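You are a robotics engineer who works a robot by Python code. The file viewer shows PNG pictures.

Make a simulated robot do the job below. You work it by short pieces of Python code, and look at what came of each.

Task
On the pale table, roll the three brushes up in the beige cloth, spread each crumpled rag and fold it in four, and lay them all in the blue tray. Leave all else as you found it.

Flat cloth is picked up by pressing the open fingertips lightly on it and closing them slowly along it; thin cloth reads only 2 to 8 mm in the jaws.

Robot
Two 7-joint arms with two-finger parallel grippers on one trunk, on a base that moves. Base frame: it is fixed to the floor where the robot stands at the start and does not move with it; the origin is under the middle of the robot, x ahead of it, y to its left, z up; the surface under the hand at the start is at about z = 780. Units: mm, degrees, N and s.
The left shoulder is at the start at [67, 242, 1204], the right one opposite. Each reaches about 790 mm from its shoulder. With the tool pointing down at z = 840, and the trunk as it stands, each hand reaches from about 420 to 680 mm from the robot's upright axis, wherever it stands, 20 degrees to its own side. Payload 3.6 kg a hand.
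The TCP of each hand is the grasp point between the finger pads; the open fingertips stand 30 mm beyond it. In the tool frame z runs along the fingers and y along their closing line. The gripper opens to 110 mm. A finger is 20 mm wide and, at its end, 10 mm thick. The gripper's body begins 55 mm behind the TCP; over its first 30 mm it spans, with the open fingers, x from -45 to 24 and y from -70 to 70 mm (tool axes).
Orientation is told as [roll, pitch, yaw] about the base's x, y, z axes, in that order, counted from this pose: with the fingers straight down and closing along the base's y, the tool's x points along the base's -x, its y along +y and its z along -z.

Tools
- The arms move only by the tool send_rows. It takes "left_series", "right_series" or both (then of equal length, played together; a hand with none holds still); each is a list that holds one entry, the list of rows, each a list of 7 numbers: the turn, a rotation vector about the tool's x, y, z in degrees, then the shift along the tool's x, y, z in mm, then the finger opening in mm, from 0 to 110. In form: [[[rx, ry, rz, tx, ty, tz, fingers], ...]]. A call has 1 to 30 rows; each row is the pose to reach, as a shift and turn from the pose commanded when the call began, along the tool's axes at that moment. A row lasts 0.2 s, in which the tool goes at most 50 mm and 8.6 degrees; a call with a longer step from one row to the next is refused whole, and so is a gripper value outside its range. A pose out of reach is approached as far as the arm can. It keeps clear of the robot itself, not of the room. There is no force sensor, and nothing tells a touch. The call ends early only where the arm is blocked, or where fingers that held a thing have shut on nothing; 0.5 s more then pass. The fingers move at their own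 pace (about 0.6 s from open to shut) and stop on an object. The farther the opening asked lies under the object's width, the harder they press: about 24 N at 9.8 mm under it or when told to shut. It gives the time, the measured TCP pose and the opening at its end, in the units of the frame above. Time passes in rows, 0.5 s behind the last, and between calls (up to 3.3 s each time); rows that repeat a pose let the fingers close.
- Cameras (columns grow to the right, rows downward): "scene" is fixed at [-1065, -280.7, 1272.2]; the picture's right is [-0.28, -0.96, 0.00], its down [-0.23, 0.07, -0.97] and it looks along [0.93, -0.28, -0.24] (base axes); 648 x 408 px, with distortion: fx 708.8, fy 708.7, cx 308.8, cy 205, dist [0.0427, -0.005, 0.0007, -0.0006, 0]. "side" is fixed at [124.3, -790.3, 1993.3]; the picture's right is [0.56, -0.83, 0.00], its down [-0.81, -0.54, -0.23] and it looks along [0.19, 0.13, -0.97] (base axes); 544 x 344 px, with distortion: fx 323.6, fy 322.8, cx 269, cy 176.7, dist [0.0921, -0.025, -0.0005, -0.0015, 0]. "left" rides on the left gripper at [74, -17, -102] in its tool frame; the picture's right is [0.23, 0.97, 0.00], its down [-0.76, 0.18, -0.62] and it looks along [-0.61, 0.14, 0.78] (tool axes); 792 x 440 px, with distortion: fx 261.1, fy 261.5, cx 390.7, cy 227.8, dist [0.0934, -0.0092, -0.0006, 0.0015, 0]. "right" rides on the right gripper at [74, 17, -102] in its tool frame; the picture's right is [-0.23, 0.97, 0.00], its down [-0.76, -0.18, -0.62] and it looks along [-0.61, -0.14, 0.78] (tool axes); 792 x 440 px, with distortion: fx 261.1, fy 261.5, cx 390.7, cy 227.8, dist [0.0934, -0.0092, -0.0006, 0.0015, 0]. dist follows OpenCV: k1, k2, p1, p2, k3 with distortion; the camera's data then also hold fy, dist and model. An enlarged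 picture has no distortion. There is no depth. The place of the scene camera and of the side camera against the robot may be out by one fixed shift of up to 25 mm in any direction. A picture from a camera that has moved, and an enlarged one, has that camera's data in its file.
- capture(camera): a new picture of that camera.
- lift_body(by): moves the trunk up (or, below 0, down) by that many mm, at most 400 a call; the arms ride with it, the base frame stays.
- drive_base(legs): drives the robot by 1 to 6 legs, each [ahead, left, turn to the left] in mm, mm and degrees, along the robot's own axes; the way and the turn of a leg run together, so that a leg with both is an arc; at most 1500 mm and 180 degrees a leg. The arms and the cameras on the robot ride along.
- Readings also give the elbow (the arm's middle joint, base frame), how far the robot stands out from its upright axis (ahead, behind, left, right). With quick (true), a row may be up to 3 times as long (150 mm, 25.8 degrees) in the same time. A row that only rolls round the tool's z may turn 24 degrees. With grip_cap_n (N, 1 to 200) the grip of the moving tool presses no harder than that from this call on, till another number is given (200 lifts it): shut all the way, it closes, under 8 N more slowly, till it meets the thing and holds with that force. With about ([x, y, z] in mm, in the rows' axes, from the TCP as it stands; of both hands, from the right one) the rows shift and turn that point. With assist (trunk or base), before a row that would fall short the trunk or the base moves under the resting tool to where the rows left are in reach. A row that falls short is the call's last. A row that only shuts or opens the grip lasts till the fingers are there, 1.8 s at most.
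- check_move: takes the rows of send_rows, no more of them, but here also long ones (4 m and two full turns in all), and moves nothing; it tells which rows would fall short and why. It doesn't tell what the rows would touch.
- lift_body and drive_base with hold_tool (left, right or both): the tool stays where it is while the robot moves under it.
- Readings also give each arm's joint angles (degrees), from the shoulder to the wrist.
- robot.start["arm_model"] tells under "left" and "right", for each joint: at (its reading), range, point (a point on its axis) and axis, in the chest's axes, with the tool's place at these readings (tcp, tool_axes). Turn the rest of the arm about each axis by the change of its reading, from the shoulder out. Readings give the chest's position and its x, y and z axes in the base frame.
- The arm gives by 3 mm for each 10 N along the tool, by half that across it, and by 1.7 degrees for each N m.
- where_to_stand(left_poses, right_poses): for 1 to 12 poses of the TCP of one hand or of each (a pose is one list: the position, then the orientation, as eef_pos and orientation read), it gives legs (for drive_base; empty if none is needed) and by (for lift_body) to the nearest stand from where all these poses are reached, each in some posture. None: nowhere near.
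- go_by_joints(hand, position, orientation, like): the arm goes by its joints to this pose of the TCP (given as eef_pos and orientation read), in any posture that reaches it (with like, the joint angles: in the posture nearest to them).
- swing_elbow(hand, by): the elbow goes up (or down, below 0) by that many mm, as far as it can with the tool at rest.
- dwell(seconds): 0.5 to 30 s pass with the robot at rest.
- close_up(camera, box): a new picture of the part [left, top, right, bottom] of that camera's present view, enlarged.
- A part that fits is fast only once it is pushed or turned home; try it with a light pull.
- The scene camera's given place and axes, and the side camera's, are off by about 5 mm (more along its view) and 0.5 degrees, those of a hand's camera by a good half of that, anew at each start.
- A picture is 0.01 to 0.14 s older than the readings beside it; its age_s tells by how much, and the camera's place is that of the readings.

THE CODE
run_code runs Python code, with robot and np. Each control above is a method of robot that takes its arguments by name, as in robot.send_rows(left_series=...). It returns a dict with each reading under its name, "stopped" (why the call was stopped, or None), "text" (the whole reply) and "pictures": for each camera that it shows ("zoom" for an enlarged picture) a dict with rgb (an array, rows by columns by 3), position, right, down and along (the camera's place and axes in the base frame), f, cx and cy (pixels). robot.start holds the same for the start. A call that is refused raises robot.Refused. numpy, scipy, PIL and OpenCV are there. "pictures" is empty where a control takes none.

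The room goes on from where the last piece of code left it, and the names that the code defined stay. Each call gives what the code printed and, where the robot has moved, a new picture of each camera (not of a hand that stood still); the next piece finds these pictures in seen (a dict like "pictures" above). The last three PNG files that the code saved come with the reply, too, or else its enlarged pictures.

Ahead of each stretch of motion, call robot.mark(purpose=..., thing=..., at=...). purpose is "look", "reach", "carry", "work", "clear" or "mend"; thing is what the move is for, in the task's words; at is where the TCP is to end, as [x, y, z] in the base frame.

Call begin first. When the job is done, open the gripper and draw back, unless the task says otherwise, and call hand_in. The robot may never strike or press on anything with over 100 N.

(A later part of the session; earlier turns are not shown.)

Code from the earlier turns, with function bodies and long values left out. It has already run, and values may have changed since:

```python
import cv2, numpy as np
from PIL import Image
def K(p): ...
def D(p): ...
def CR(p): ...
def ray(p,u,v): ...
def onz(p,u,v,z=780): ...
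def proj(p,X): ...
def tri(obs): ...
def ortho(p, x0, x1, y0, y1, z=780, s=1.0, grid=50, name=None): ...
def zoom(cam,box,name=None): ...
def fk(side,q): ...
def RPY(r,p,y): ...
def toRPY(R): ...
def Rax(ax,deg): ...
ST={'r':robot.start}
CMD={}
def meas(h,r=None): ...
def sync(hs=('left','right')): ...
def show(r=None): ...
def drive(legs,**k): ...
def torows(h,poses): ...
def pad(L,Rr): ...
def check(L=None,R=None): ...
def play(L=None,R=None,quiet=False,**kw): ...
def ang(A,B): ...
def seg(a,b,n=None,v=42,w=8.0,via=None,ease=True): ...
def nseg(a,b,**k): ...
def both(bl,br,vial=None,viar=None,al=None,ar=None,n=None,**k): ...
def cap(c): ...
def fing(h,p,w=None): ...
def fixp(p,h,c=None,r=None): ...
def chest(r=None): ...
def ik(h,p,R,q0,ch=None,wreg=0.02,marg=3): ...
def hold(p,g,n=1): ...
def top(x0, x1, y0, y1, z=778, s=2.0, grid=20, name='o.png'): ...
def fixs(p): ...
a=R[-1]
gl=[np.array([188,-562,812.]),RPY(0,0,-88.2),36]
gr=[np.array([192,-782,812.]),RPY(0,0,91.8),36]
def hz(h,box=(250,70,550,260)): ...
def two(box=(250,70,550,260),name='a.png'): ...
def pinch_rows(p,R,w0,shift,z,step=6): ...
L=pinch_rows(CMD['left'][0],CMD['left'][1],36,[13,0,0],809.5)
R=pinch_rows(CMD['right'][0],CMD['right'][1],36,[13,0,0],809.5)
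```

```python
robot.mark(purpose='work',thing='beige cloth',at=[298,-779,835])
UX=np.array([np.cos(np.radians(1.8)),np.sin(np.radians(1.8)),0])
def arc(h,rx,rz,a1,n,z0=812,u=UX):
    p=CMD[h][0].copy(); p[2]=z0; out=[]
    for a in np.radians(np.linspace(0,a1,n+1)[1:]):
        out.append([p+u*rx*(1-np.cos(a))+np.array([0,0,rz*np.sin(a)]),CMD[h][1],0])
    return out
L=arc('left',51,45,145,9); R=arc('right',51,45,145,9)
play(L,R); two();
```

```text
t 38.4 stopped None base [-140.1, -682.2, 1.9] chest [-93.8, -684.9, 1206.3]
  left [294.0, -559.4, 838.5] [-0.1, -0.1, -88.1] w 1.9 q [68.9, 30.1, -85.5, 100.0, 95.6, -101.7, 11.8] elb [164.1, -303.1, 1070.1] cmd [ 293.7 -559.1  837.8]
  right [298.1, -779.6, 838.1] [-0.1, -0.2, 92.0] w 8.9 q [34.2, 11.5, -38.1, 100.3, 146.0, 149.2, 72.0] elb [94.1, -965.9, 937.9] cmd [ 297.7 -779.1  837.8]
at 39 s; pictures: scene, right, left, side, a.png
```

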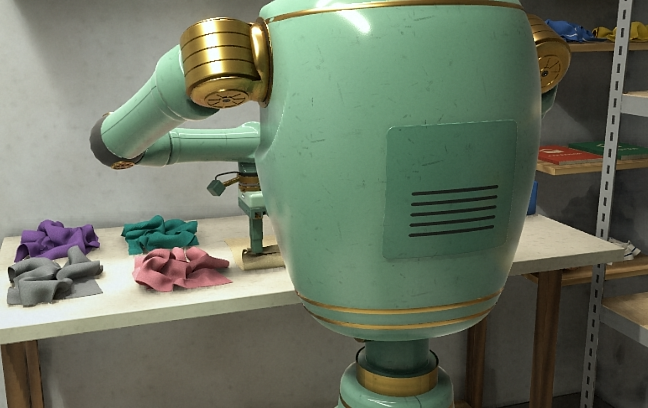

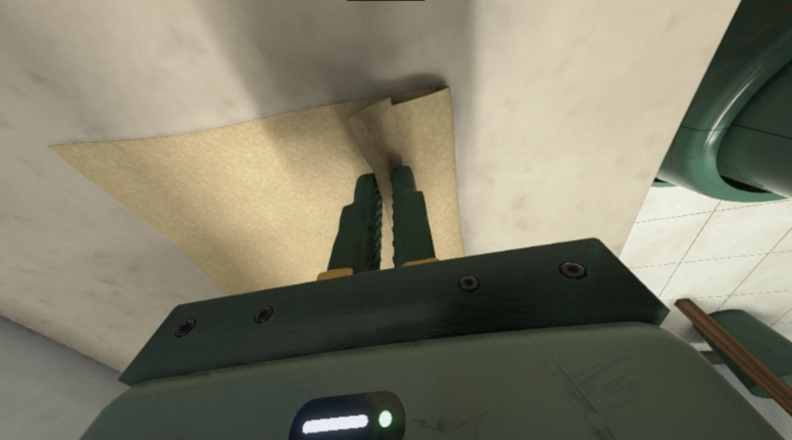

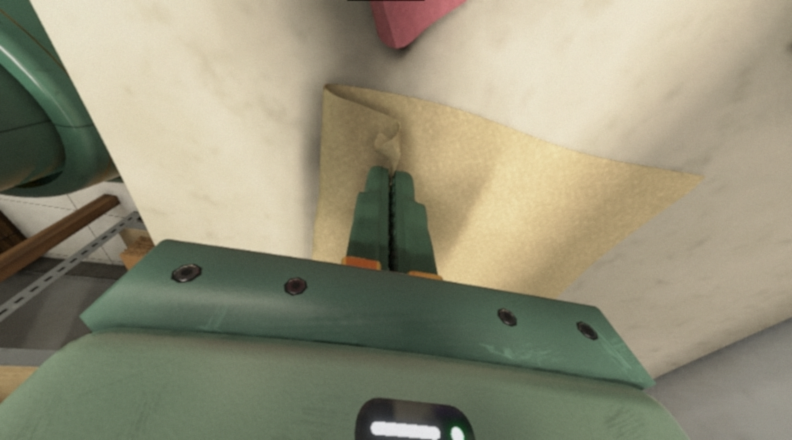

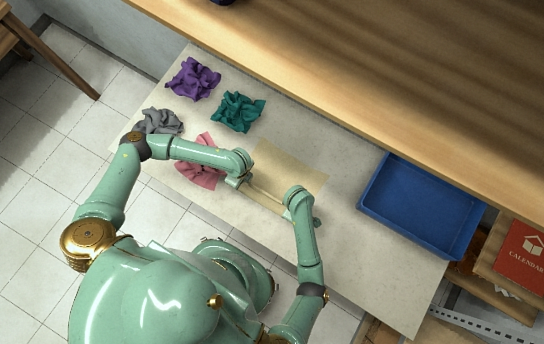

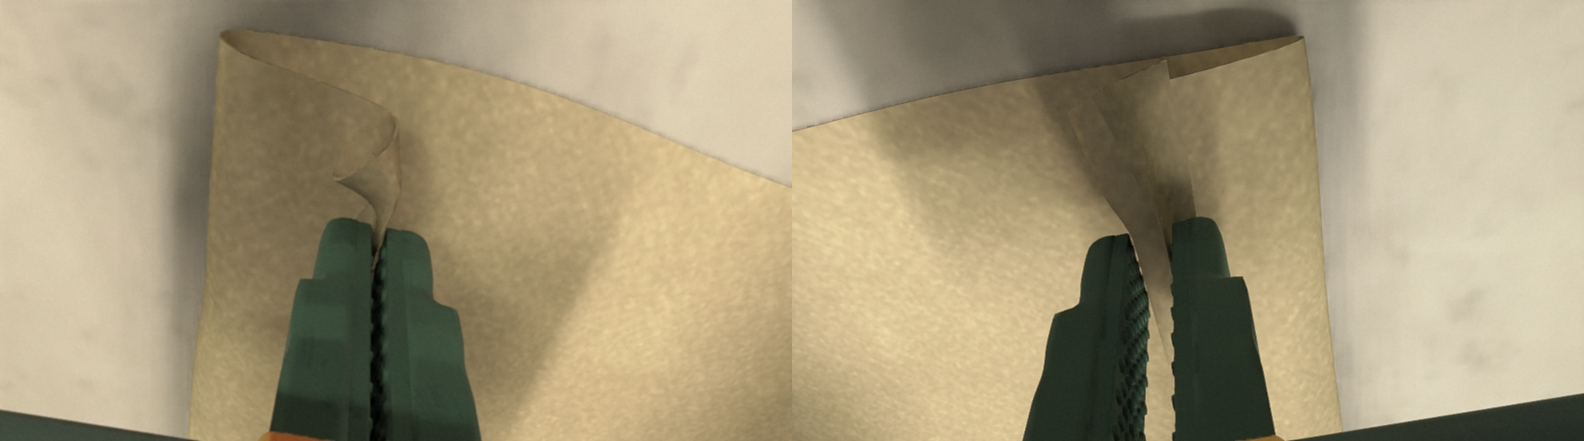

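```python
zs=zoom('scene',[205,215,305,285],'a.png')
top(180,520,-860,-490,z=790);
```

```text
at 39 s; pictures: a.png, o.png
```

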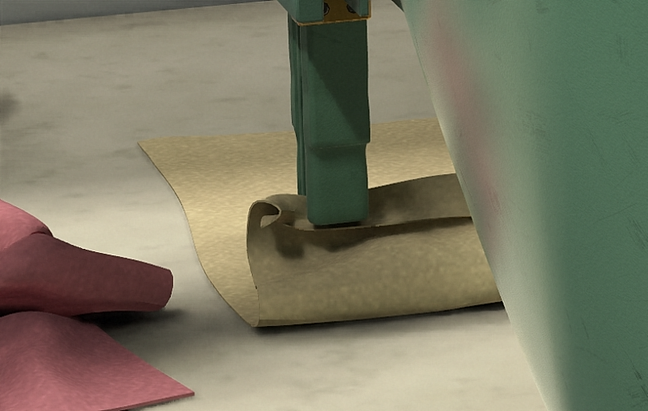

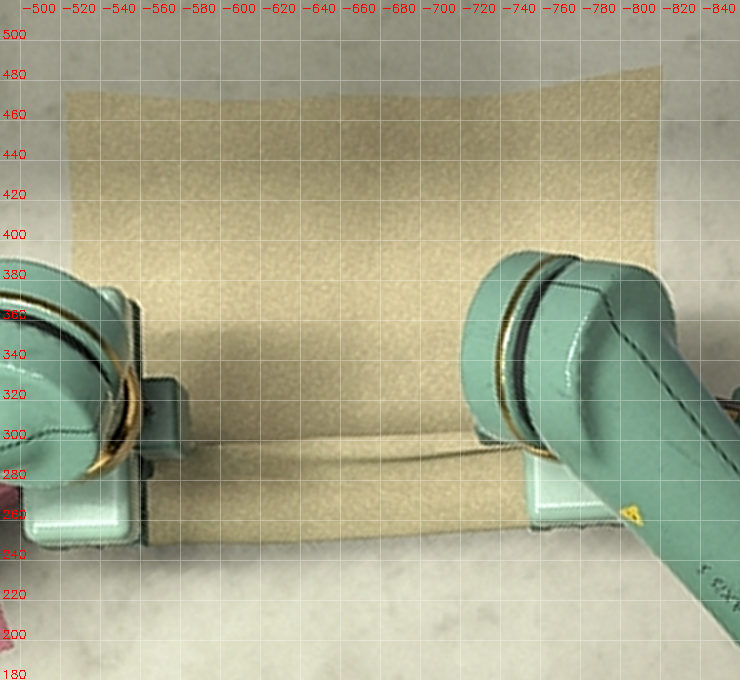

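```python
def rel_rows(h,d0,u,w=40,up=30):
    p,R,_=CMD[h]; p=p+np.array(d0,float)
    return [[p,R,0],[p+u*4,R,14],[p+u*11+[0,0,3],R,28],[p+u*18+[0,0,12],R,w],[p+u*28+[0,0,up],R,w]]
L=rel_rows('left',[5,0,-8],UX,w=36); R=rel_rows('right',[5,0,-8],UX,w=36)
gl=[np.array([452,-562,812.]),RPY(0,0,-88.2),36]; gr=[np.array([458,-778,812.]),RPY(0,0,91.8),36]
L2,R2=both(gl,gr,al=L[-1],ar=R[-1],vial=[gl[0]+[0,0,60]],viar=[gr[0]+[0,0,60]],v=40)
check(L+L2,R+R2);
```

```text
every row is in reach
at 39 s; pictures: scene, side
```

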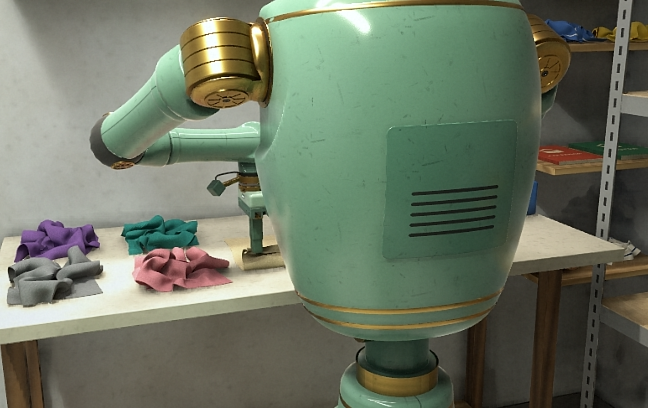

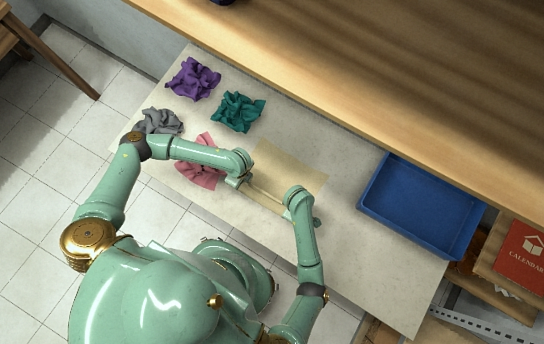

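```python
gl=[np.array([452,-560,832.]),RPY(0,0,-88.2),36]; gr=[np.array([459,-782,832.]),RPY(0,0,91.8),36]
L2,R2=both(gl,gr,al=L[-1],ar=R[-1],vial=[gl[0]+[-30,0,40]],viar=[gr[0]+[-30,0,40]],v=42)
play(L+L2,R+R2);
top(180,520,-860,-490,z=782); two((130,30,650,300));
zs=zoom('scene',[205,215,305,285],'b.png')
```

```text
t 41.2 stopped None base [-140.1, -682.2, 1.9] chest [-93.7, -684.8, 1206.0]
  left [451.9, -560.0, 832.5] [-0.1, 0.0, -88.2] w 35.9 q [73.9, 8.0, -77.5, 45.9, 96.1, -95.9, -23.7] elb [206.0, -417.9, 1083.9] cmd [ 452. -560.  832.]
  right [459.3, -782.1, 831.5] [0.2, 0.1, 91.5] w 36.5 q [56.6, -8.3, -13.6, 46.1, 145.2, 117.8, 66.2] elb [183.1, -866.0, 1022.9] cmd [ 459. -782.  832.]
at 41 s; pictures: scene, right, left, side, o.png, a.png, b.png
```

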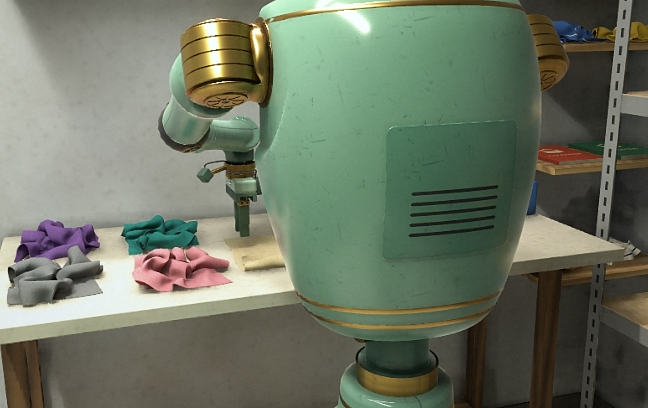

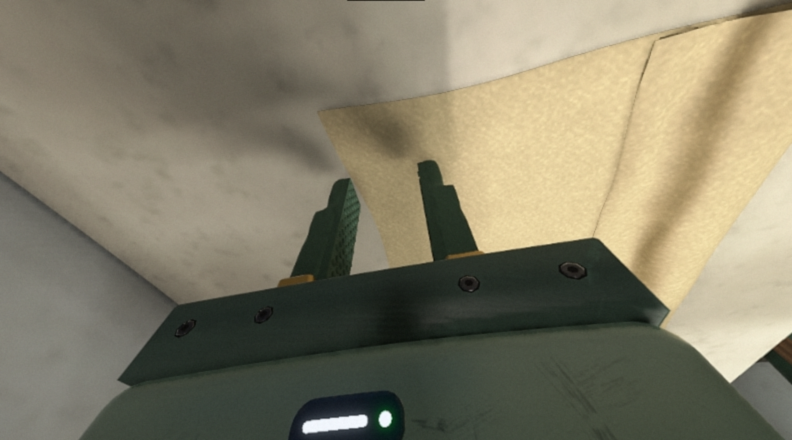

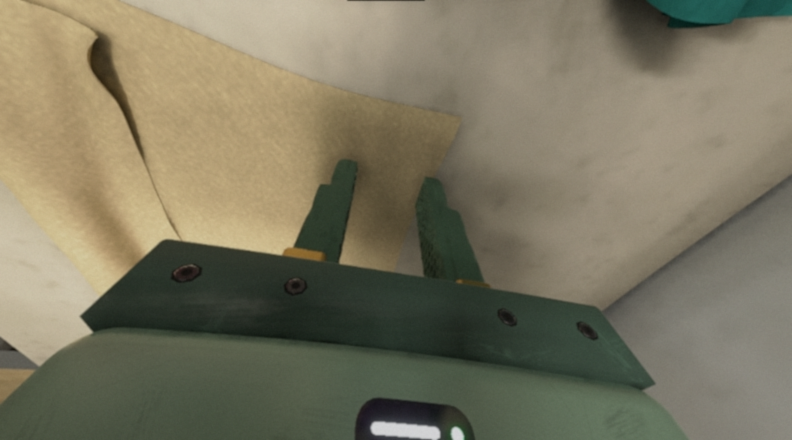

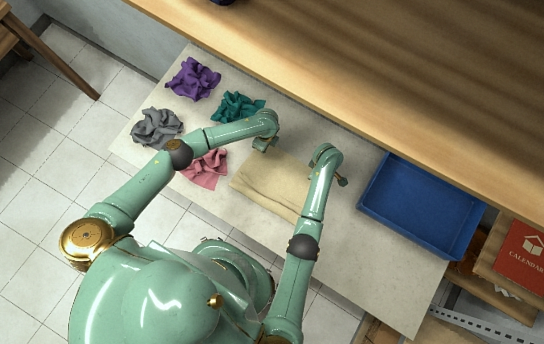

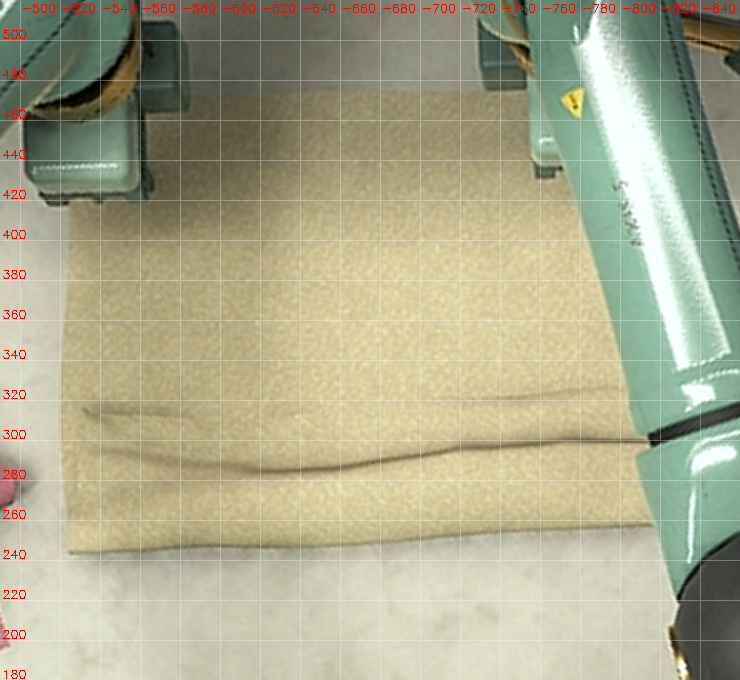

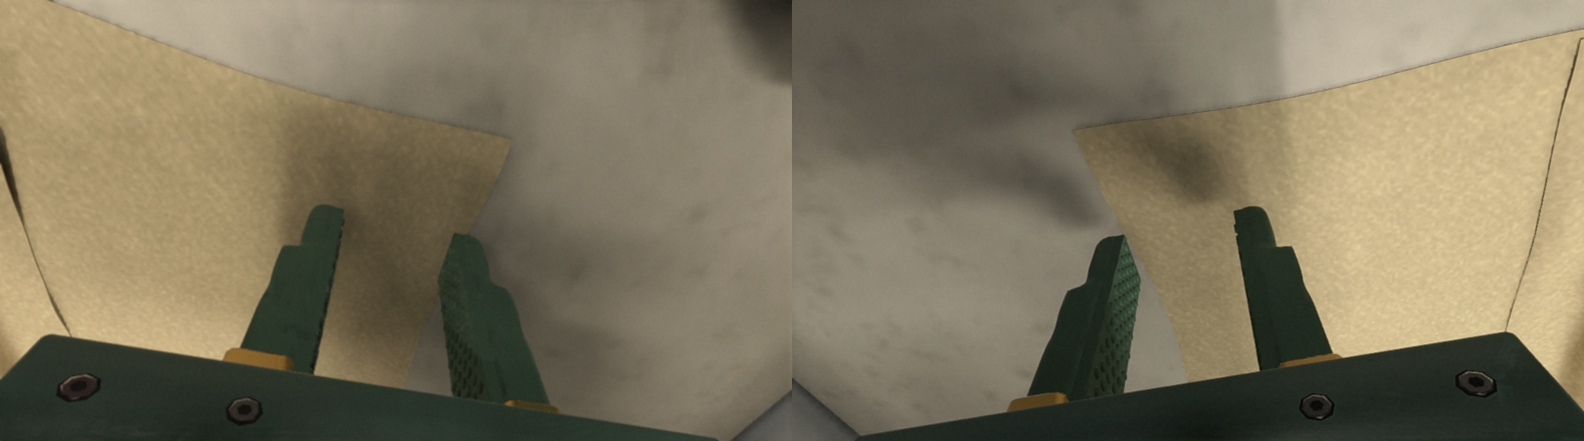

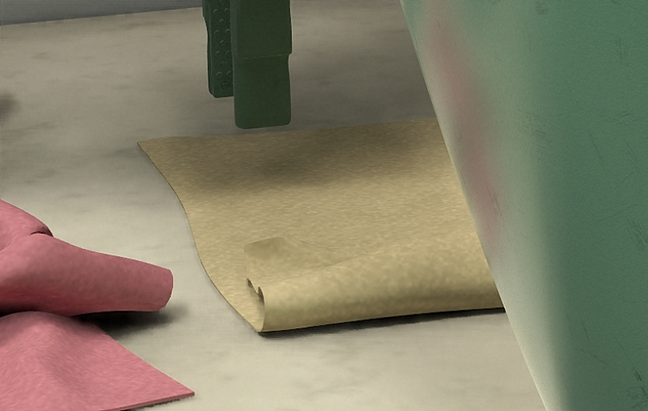

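```python
zl,zr=ST['zl'],ST['zr']
print(onz(zl,512,141,780),onz(zl,470,230,780),onz(zl,408,385,780))
print(onz(zr,1074-792,130,780),onz(zr,1125-792,232,780),onz(zr,1185-792,378,780))
```

```text
[ 484.39302197 -521.34531921  780.        ] [ 482.57497687 -556.72766353  780.        ] [ 483.38840346 -648.95311848  780.        ]
[ 489.48131178 -822.18836197  780.        ] [ 483.71712267 -782.02368099  780.        ] [ 477.71817687 -695.85183835  780.        ]
at 41 s; pictures: none, as the robot has not moved
```

```python
robot.mark(purpose='reach',thing='beige cloth',at=[459,-782,809])
gl=[np.array([458.5,-558,809.]),RPY(0,0,-88.2),36]; gr=[np.array([460,-782,809.]),RPY(0,0,91.8),36]
L=[[gl[0]+[0,0,8],gl[1],36],gl,gl]; R=[[gr[0]+[0,0,8],gr[1],36],gr,gr]
play(L,R);
```

```text
t 42.1 stopped None base [-140.1, -682.2, 1.9] chest [-94.7, -685.1, 1206.2]
  left [459.2, -558.7, 814.2] [0.3, 0.0, -88.2] w 35.6 q [73.1, 4.2, -77.0, 36.8, 93.6, -91.6, -30.2] elb [205.9, -438.8, 1080.0] cmd [ 458.5 -558.   809. ]
  right [459.3, -781.7, 810.1] [-0.1, 0.0, 91.9] w 36.5 q [56.6, -9.6, -10.7, 41.1, 146.0, 110.7, 68.3] elb [182.0, -861.0, 1025.2] cmd [ 460. -782.  809.]
at 42 s; pictures: scene, right, left, side
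```

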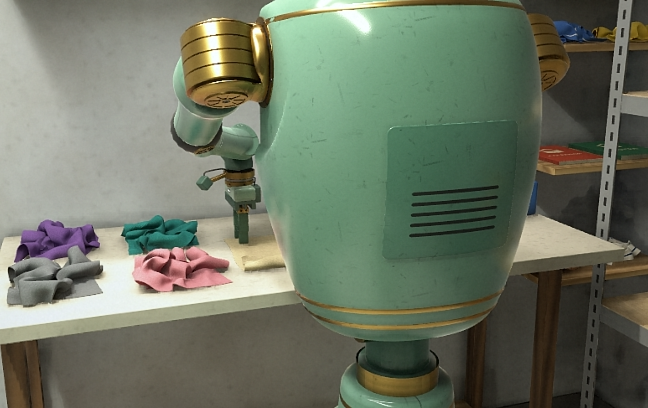

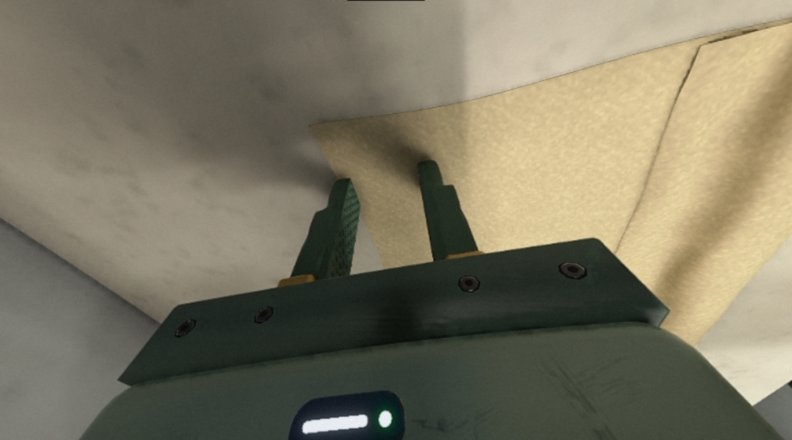

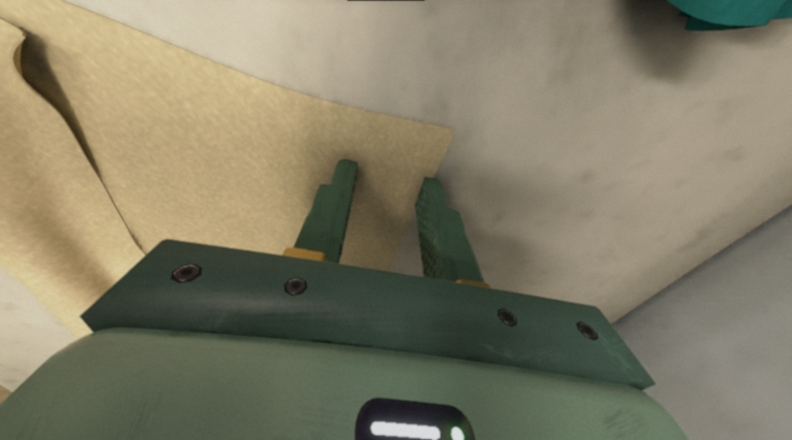

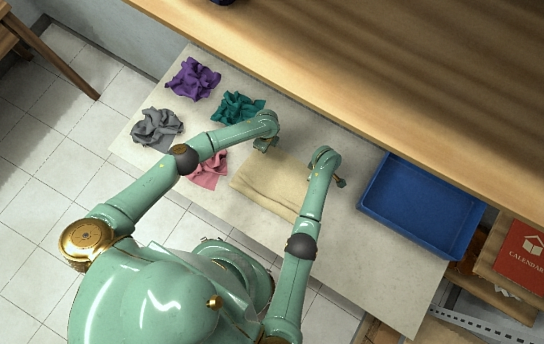

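```python
robot.mark(purpose='work',thing='beige cloth',at=[447,-782,808])
L=pinch_rows(CMD['left'][0],CMD['left'][1],36,[-13,0,0],811.5); R=pinch_rows(CMD['right'][0],CMD['right'][1],36,[-13,0,0],807.5)
play(L,R); two();
```

```text
t 43.5 stopped None base [-140.1, -682.2, 1.9] chest [-94.2, -684.9, 1206.0]
  left [446.4, -558.7, 814.1] [0.2, 0.2, -88.2] w 7.8 q [72.0, 7.8, -77.6, 45.2, 93.7, -93.5, -24.8] elb [202.2, -419.0, 1074.1] cmd [ 445.5 -558.   811.5]
  right [447.7, -781.9, 810.3] [-0.2, 0.0, 92.0] w 8.6 q [52.9, -8.7, -12.5, 48.4, 144.4, 115.5, 66.6] elb [169.9, -864.9, 1008.1] cmd [ 447.  -782.   807.5]
at 44 s; pictures: scene, right, left, side, a.png
```

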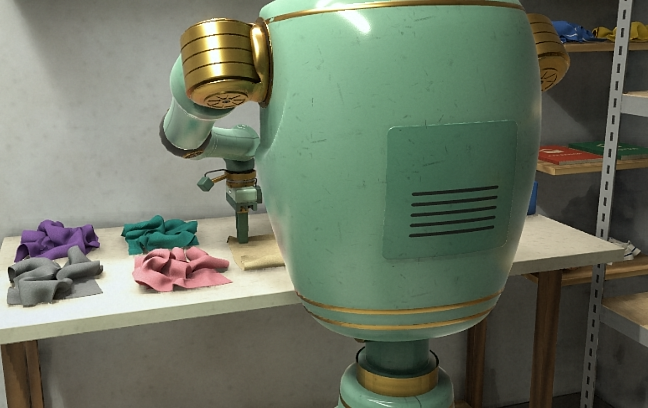

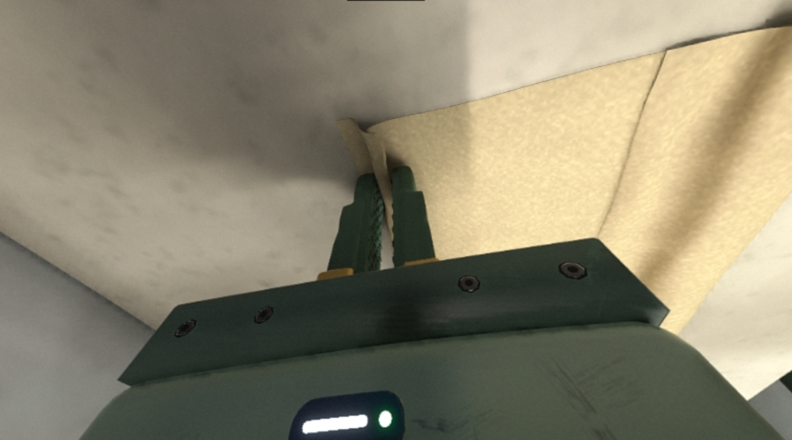

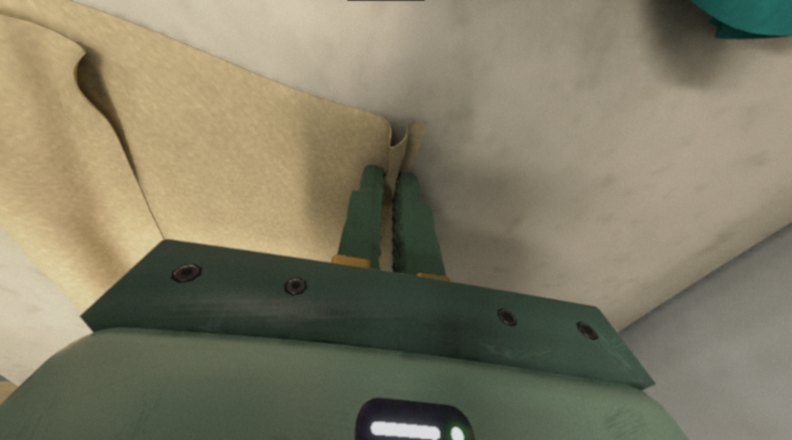

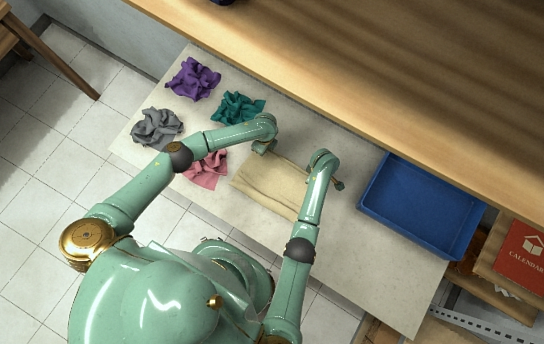

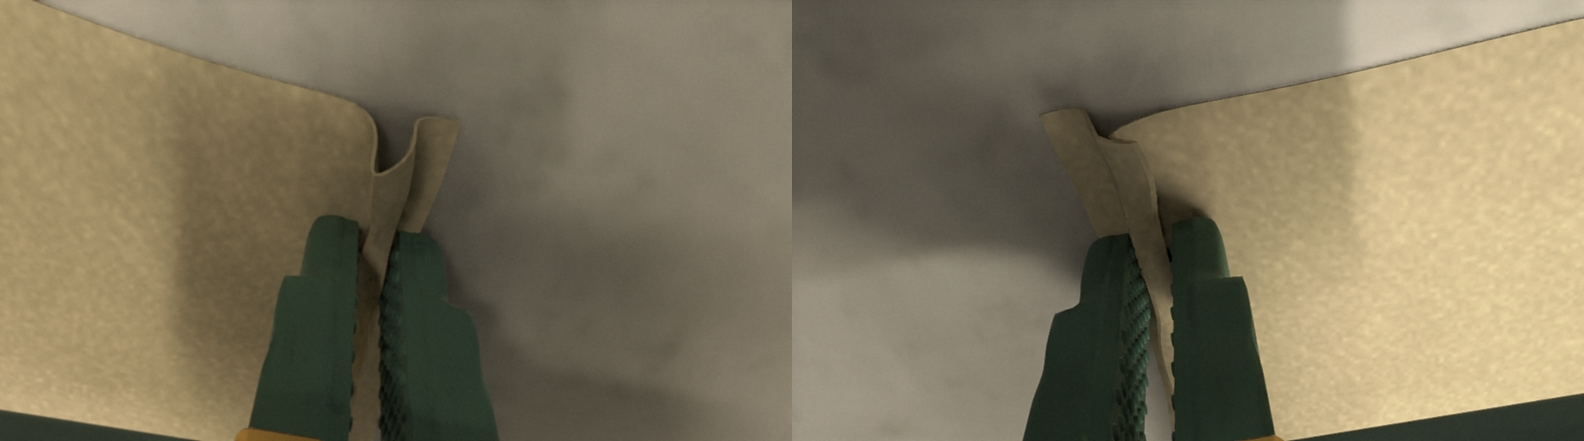

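```python
robot.mark(purpose='work',thing='beige cloth',at=[195,-790,828])
def arc_to(h,end,rz,n,z0=812):
    p=CMD[h][0].copy(); p[2]=z0; end=np.array(end,float); out=[]
    for a in np.linspace(0,np.pi,n+1)[1:]:
        s=(1-np.cos(a))/2
        out.append([p*(1-s)+end*s+np.array([0,0,rz*np.sin(a)]),CMD[h][1],0])
    return out
L=arc_to('left',[184,-566,828],92,13); R=arc_to('right',[195,-790,828],92,13)
play(L,R); two(); top(120,400,-860,-490,z=795);
zs=zoom('scene',[205,215,305,285],'b.png')
```

```text
t 46.7 stopped None base [-140.1, -682.2, 1.9] chest [-93.8, -684.9, 1205.9]
  left [183.2, -565.9, 827.8] [-0.1, -0.1, -88.3] w 1.9 q [64.4, 34.8, -92.5, 121.1, 88.4, -104.1, 30.7] elb [141.0, -280.8, 1054.1] cmd [ 184. -566.  828.]
  right [194.8, -790.4, 827.6] [0.0, -0.1, 91.9] w 8.6 q [23.8, 21.2, -46.0, 120.8, 145.8, 151.8, 83.2] elb [39.1, -1016.0, 922.9] cmd [ 195. -790.  828.]
at 47 s; pictures: scene, right, left, side, a.png, o.png, b.png
```

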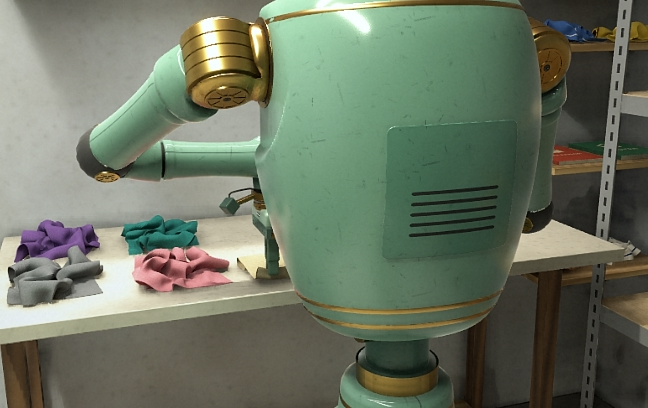

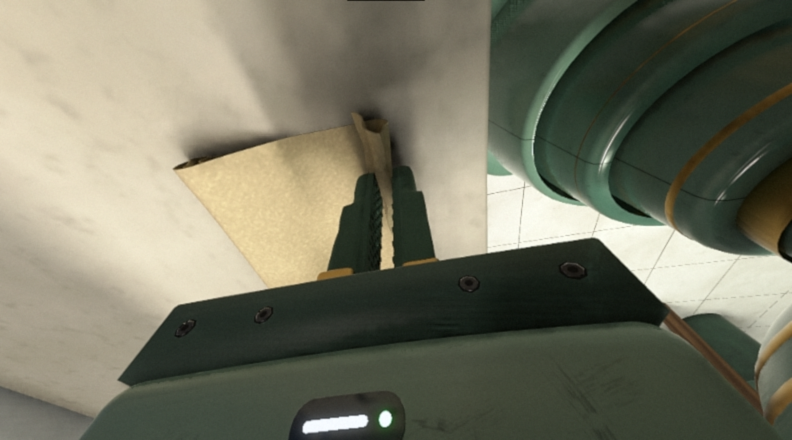

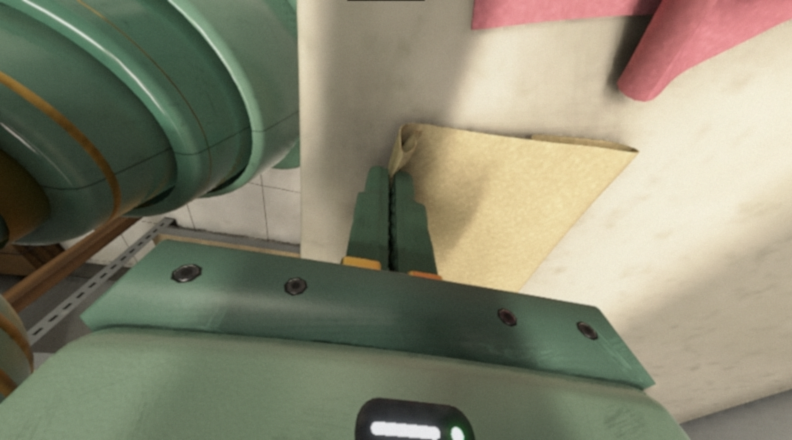

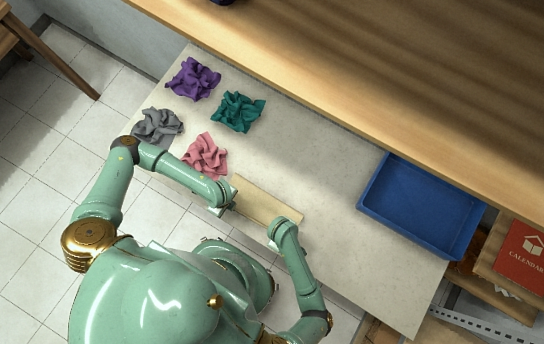

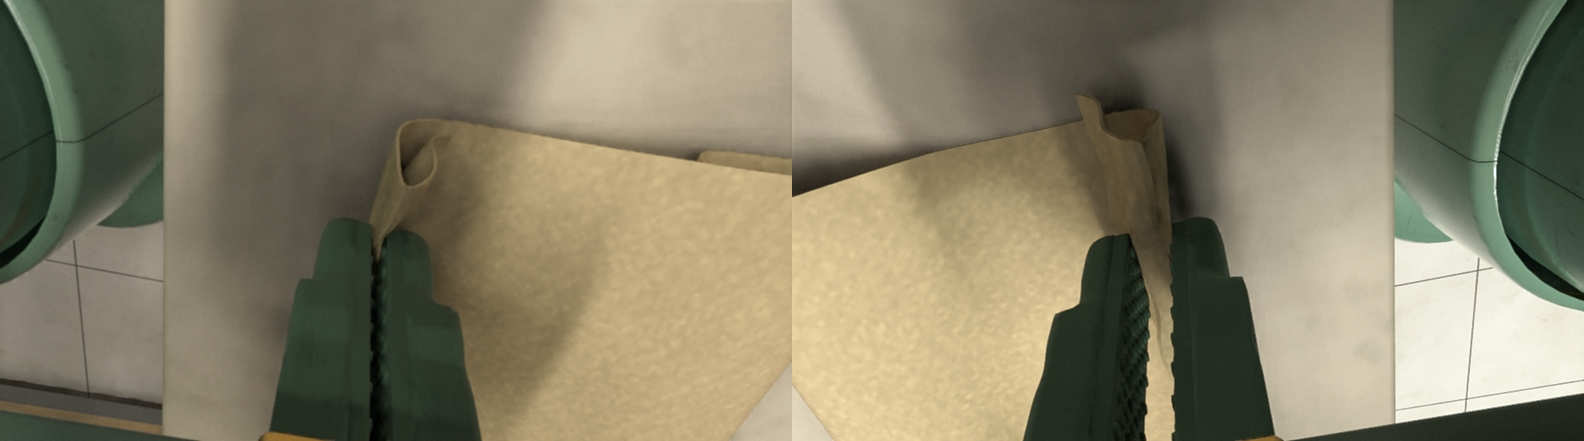

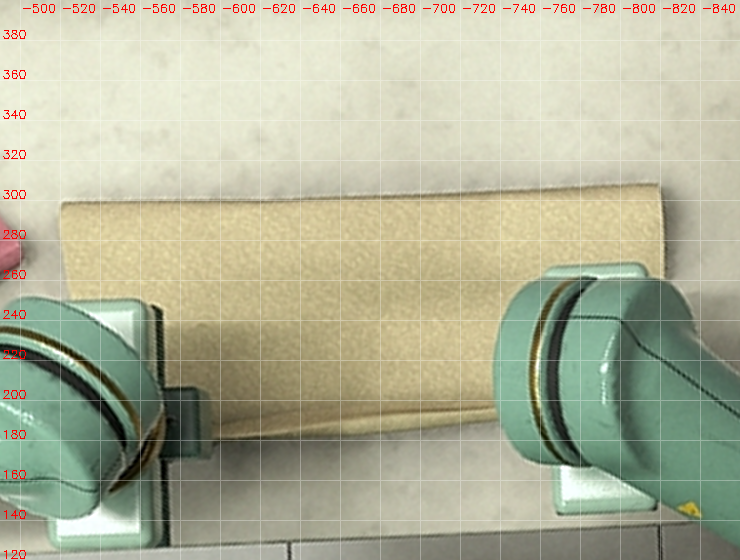

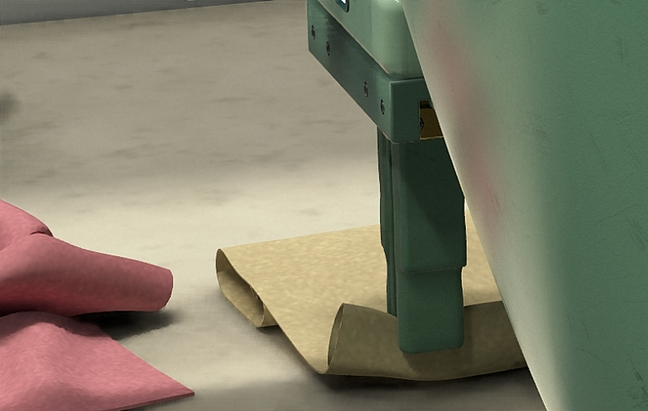

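```python
UY=np.array([-UX[1],UX[0],0])
def tilt(R,deg): return Rax(UY,deg)@R   # + = body of the hand towards +x
def tipto(tip,R,g,d=30): return [np.array(tip,float)-R[:,2]*d,R,g]
for h,yaw in(('left',-88.2),('right',91.8)):
    Rv=RPY(0,0,yaw); g=[np.array([276,-672,815.]),Rv,0]
    up=[np.array([335,-670,925.]),tilt(Rv,20),0]; dn=tipto([235,-673,803],tilt(Rv,45),0,d=18)
    S=seg(CMD[h],g,via=[g[0]+[0,0,90]])+seg(g,up)+seg(up,dn)
    other='right' if h=='left' else 'left'
    O=seg(CMD[other],[np.array([250,-900,920.]) if other=='right' else np.array([230,-450,930.]),CMD[other][1],40])
    print(h,len(S)); check(**({'L':S,'R':O} if h=='left' else {'R':S,'L':O}))
```

```text
left 14
every row is in reach
right 14
right hand would fall short: row 11, 12, 13 (row 11: joint 5, 6 at its end (1 is at the shoulder); short by 11.0 mm and 2.0 degrees; another posture of the arm reaches the last pose; with assist the robot looks for a place from which the rows are in reach)
at 47 s; pictures: scene, side
```

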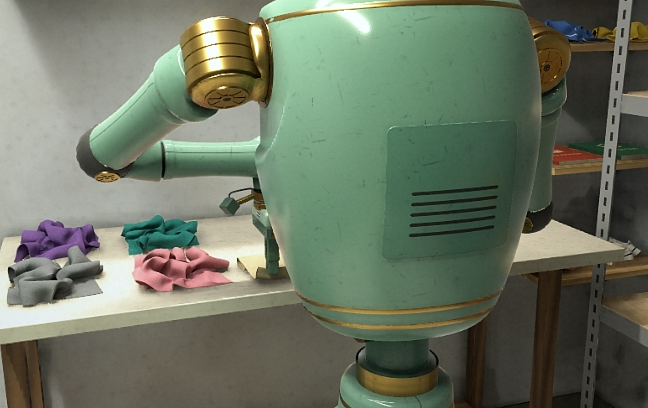

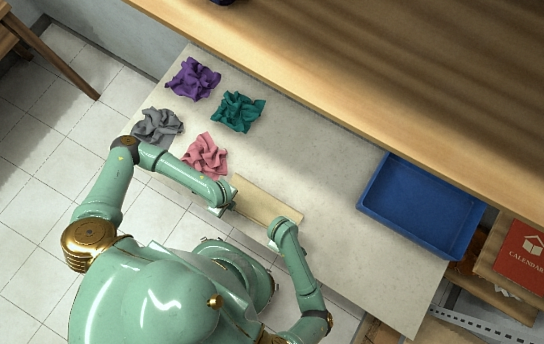

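```python
L=rel_rows('left',[-9,0,-4],-UX,w=36,up=28); R=rel_rows('right',[-9,0,-4],-UX,w=36,up=28)
play(L,R,quiet=True)
robot.mark(purpose='reach',thing='brushes in the beige cloth',at=[275,-674,815])
gl=[np.array([275,-674,865.]),RPY(0,0,-88.2),76]; gr=[np.array([260,-880,885.]),RPY(0,0,91.8),60]
L,R=both(gl,gr,vial=[CMD['left'][0]+[10,0,50]],viar=[CMD['right'][0]+[10,-40,50]],v=42)
play(L,R); two((200,30,600,280)); top(120,400,-860,-490,z=795);
zs=zoom('scene',[205,215,305,285],'b.png')
```

```text
t 50.1 stopped None base [-140.1, -682.2, 1.9] chest [-94.0, -685.0, 1206.0]
  left [275.2, -674.2, 865.2] [-0.1, 0.1, -88.3] w 75.9 q [72.3, 12.2, -87.3, 94.3, 100.0, -108.4, 26.3] elb [198.0, -395.8, 1072.0] cmd [ 275. -674.  865.]
  right [261.0, -880.4, 885.0] [0.1, -0.3, 91.8] w 60.2 q [32.6, 32.5, -34.3, 119.1, 158.6, 156.2, 71.8] elb [75.0, -1074.9, 968.0] cmd [ 260. -880.  885.]
at 50 s; pictures: scene, right, left, side, a.png, o.png, b.png
```

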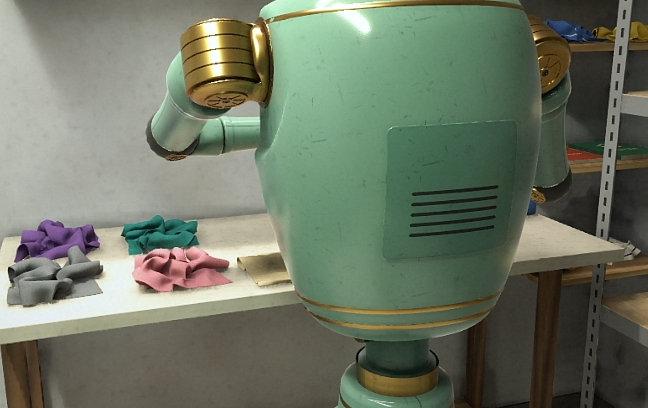

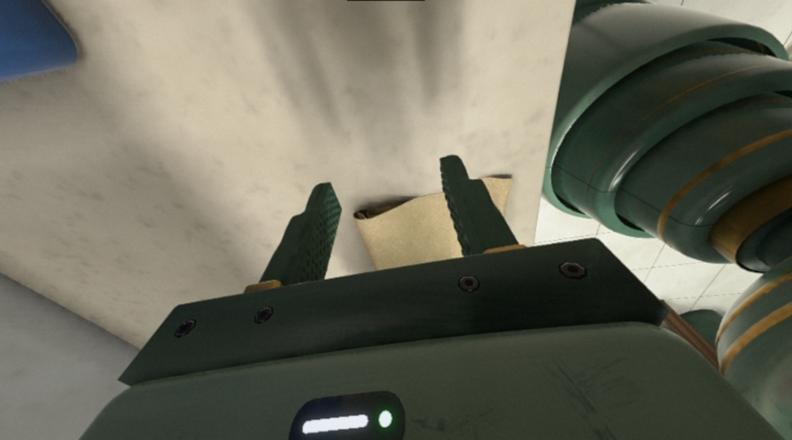

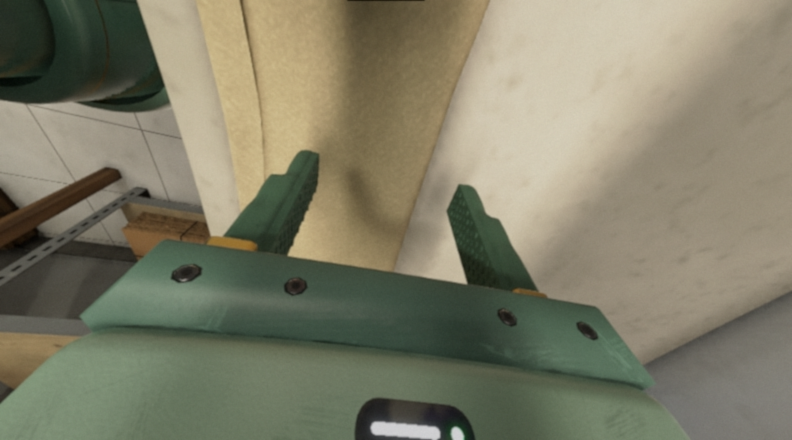

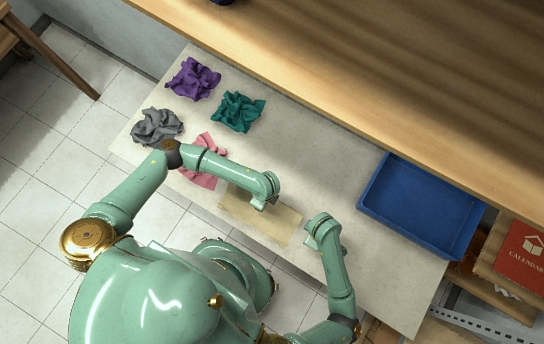

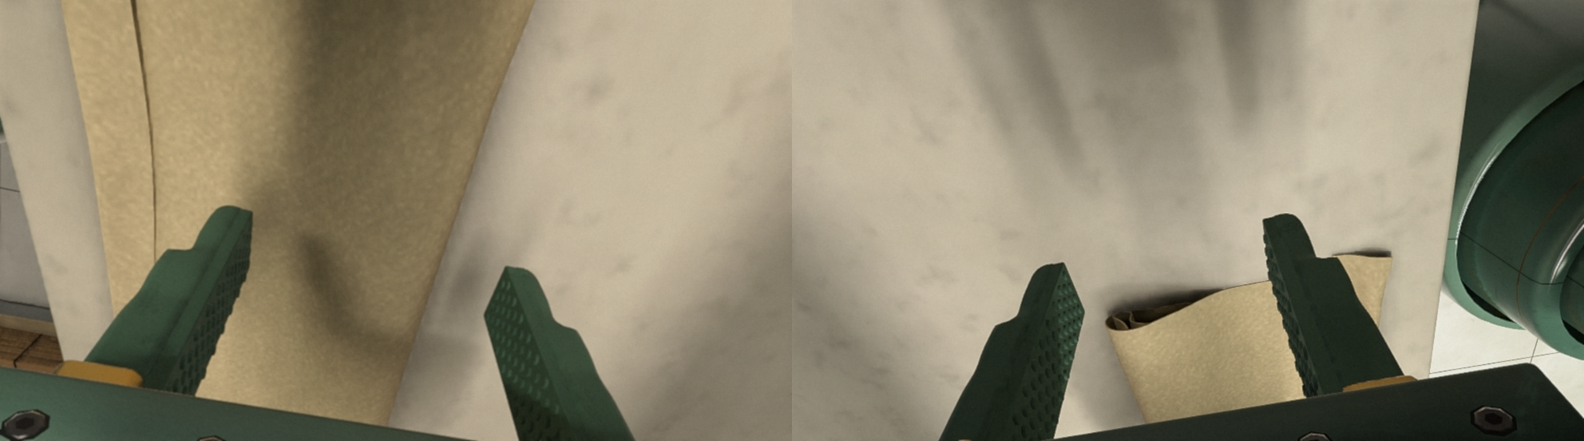

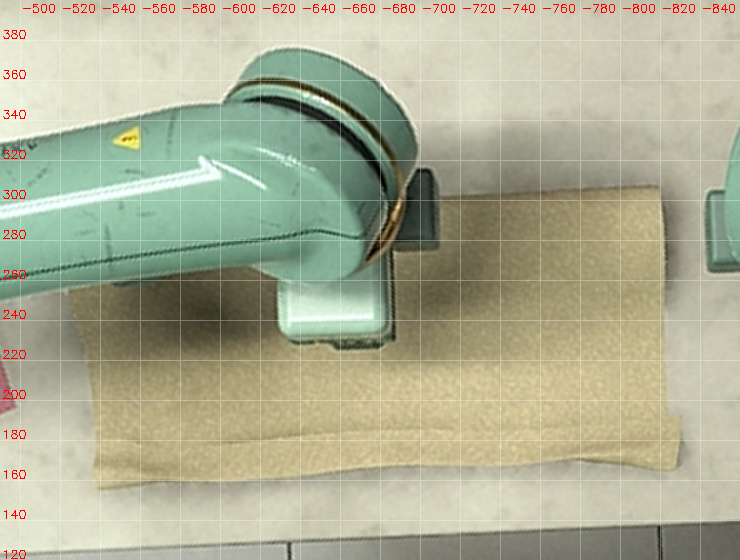

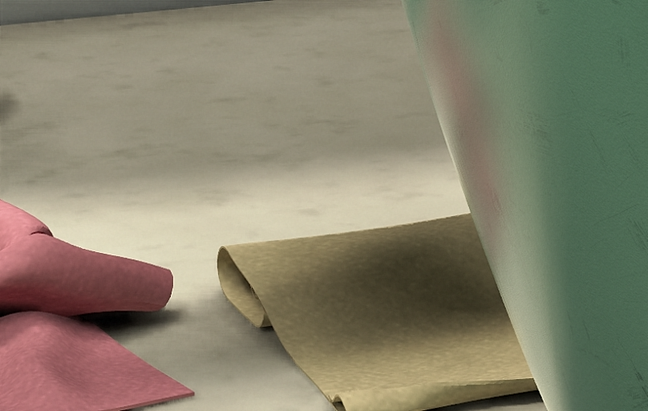

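```python
zl=ST['zl']; print([onz(zl,*uv,795).round(1) for uv in[(530,3),(455,205),(415,335),(392,420)]])
g=[np.array([276,-675,816.]),RPY(0,0,-88.2),76]
L=seg(CMD['left'],g,n=3)
L+=[[g[0],g[1],w] for w in(64,52,40,20,0,0)]
play(L,grip_cap_n=14); two((200,30,600,280)); zs=zoom('scene',[205,215,305,285],'b.png'); top(120,400,-860,-490,z=795);
```

```text
[array([ 302.5, -599.9,  795. ]), array([ 302.7, -662.5,  795. ]), array([ 306.4, -723.6,  795. ]), array([ 311.4, -779.4,  795. ])]
t 54.2 stopped None base [-140.1, -682.2, 1.9] chest [-94.0, -685.0, 1205.9]
  left [276.0, -675.1, 816.9] [0.2, 0.0, -88.3] w 22.4 q [66.7, 11.1, -88.2, 89.0, 91.7, -103.0, 20.7] elb [184.9, -403.0, 1045.0] cmd [ 276. -675.  816.]
  right [259.8, -880.6, 885.1] [0.0, -0.2, 91.8] w 60.2 q [32.4, 32.6, -34.3, 119.4, 158.5, 156.3, 71.9] elb [74.3, -1076.1, 967.1] cmd [ 260. -880.  885.]
at 56 s; pictures: scene, left, side, a.png, b.png, o.png
```

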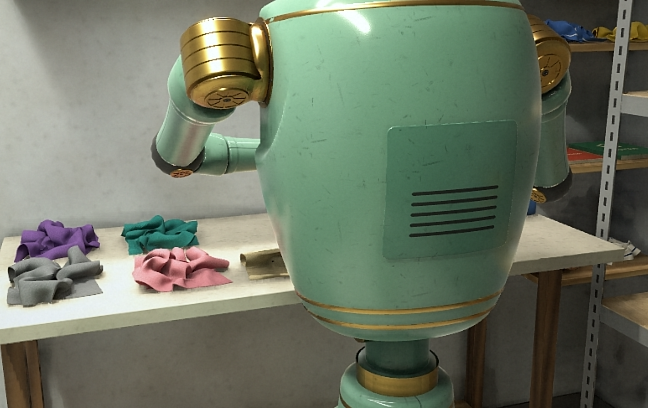

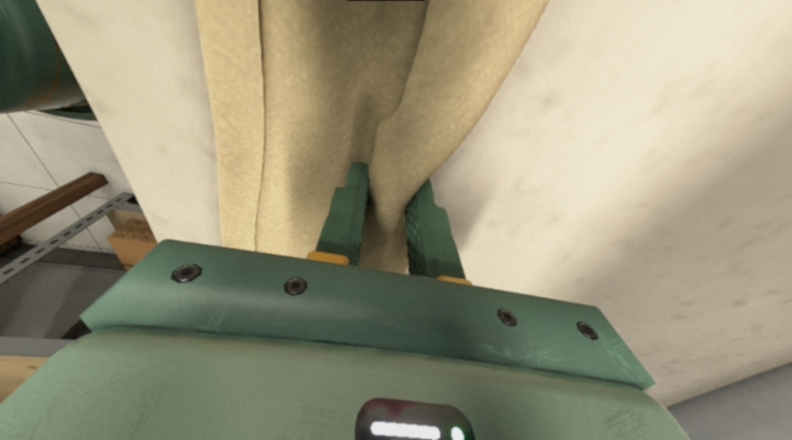

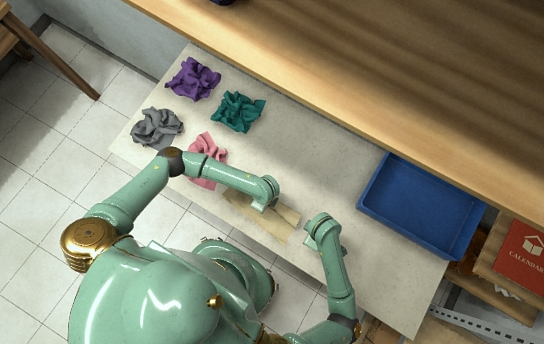

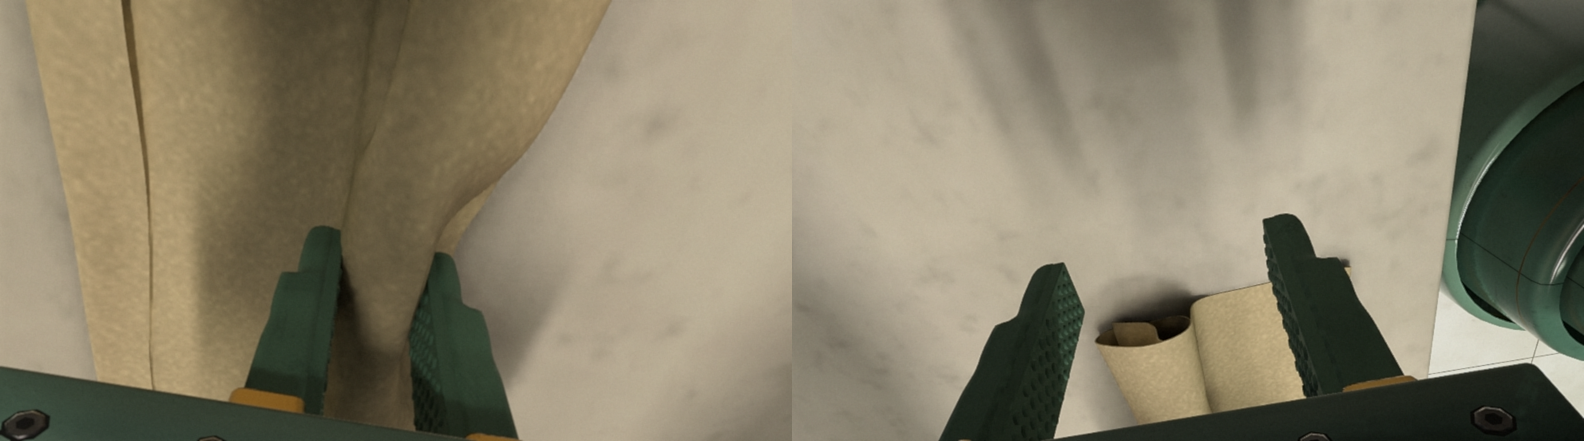

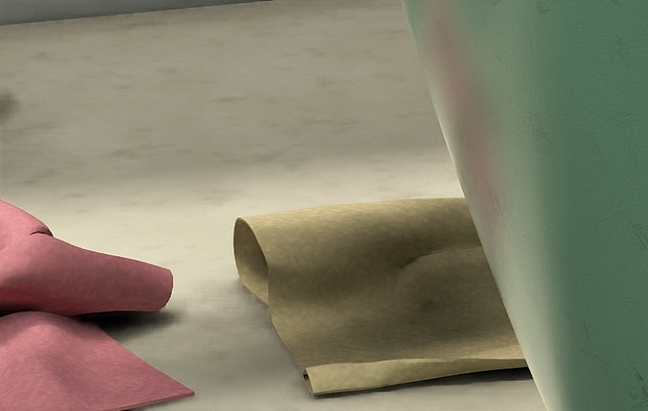

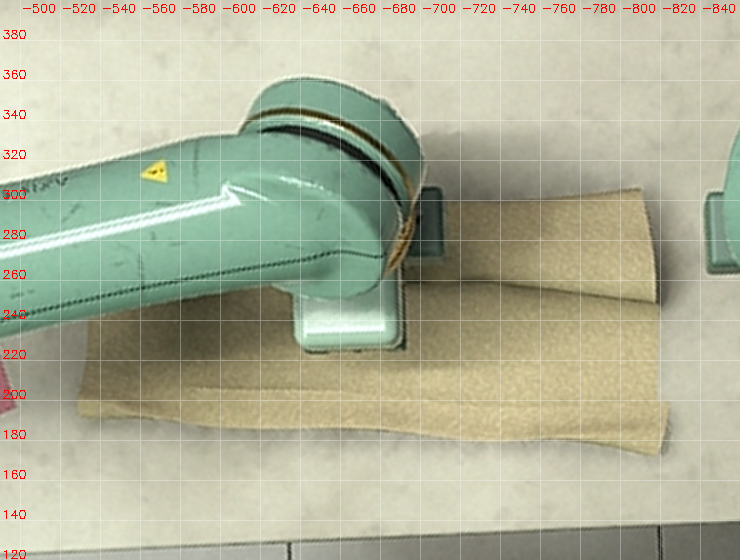

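```python
Rv=RPY(0,0,-88.2); g=CMD['left']
up=tipto([335,-673,888],tilt(Rv,18),0); dn=tipto([240,-676,805],tilt(Rv,55),0)
S1=seg(g,up,via=[g[0]+[8,0,55]],v=28); S2=seg(up,dn,via=[(up[0]+dn[0])/2+[8,0,-14]],v=22,w=6)
print(len(S1),len(S2)); check(S1+S2)
robot.mark(purpose='work',thing='brushes in the beige cloth',at=[float(v) for v in dn[0].round()])
play(S1); zs=zoom('scene',[205,170,305,285],'b.png'); two((200,30,600,280));
```

```text
6 8
left hand would fall short: row 13, 14 (row 13: the arm is stretched; short by 15.0 mm and 5.0 degrees; the last pose is in reach with the trunk moved by -100.0 mm; with assist the robot looks for a place from which the rows are in reach)
t 61.0 stopped None base [-140.1, -682.2, 1.9] chest [-93.6, -685.3, 1205.8]
  left [344.3, -673.7, 916.8] [-17.7, 0.2, -88.3] w 22.4 q [80.7, 2.5, -82.2, 61.5, 128.1, -120.5, 10.0] elb [219.0, -447.9, 1116.9] cmd [ 344.3 -672.7  916.5]
  right [260.1, -880.8, 885.0] [0.0, -0.2, 91.8] w 60.2 q [32.5, 32.6, -34.3, 119.4, 158.5, 156.3, 71.9] elb [75.0, -1075.8, 968.0] cmd [ 260. -880.  885.]
at 62 s; pictures: scene, left, side, b.png, a.png
```

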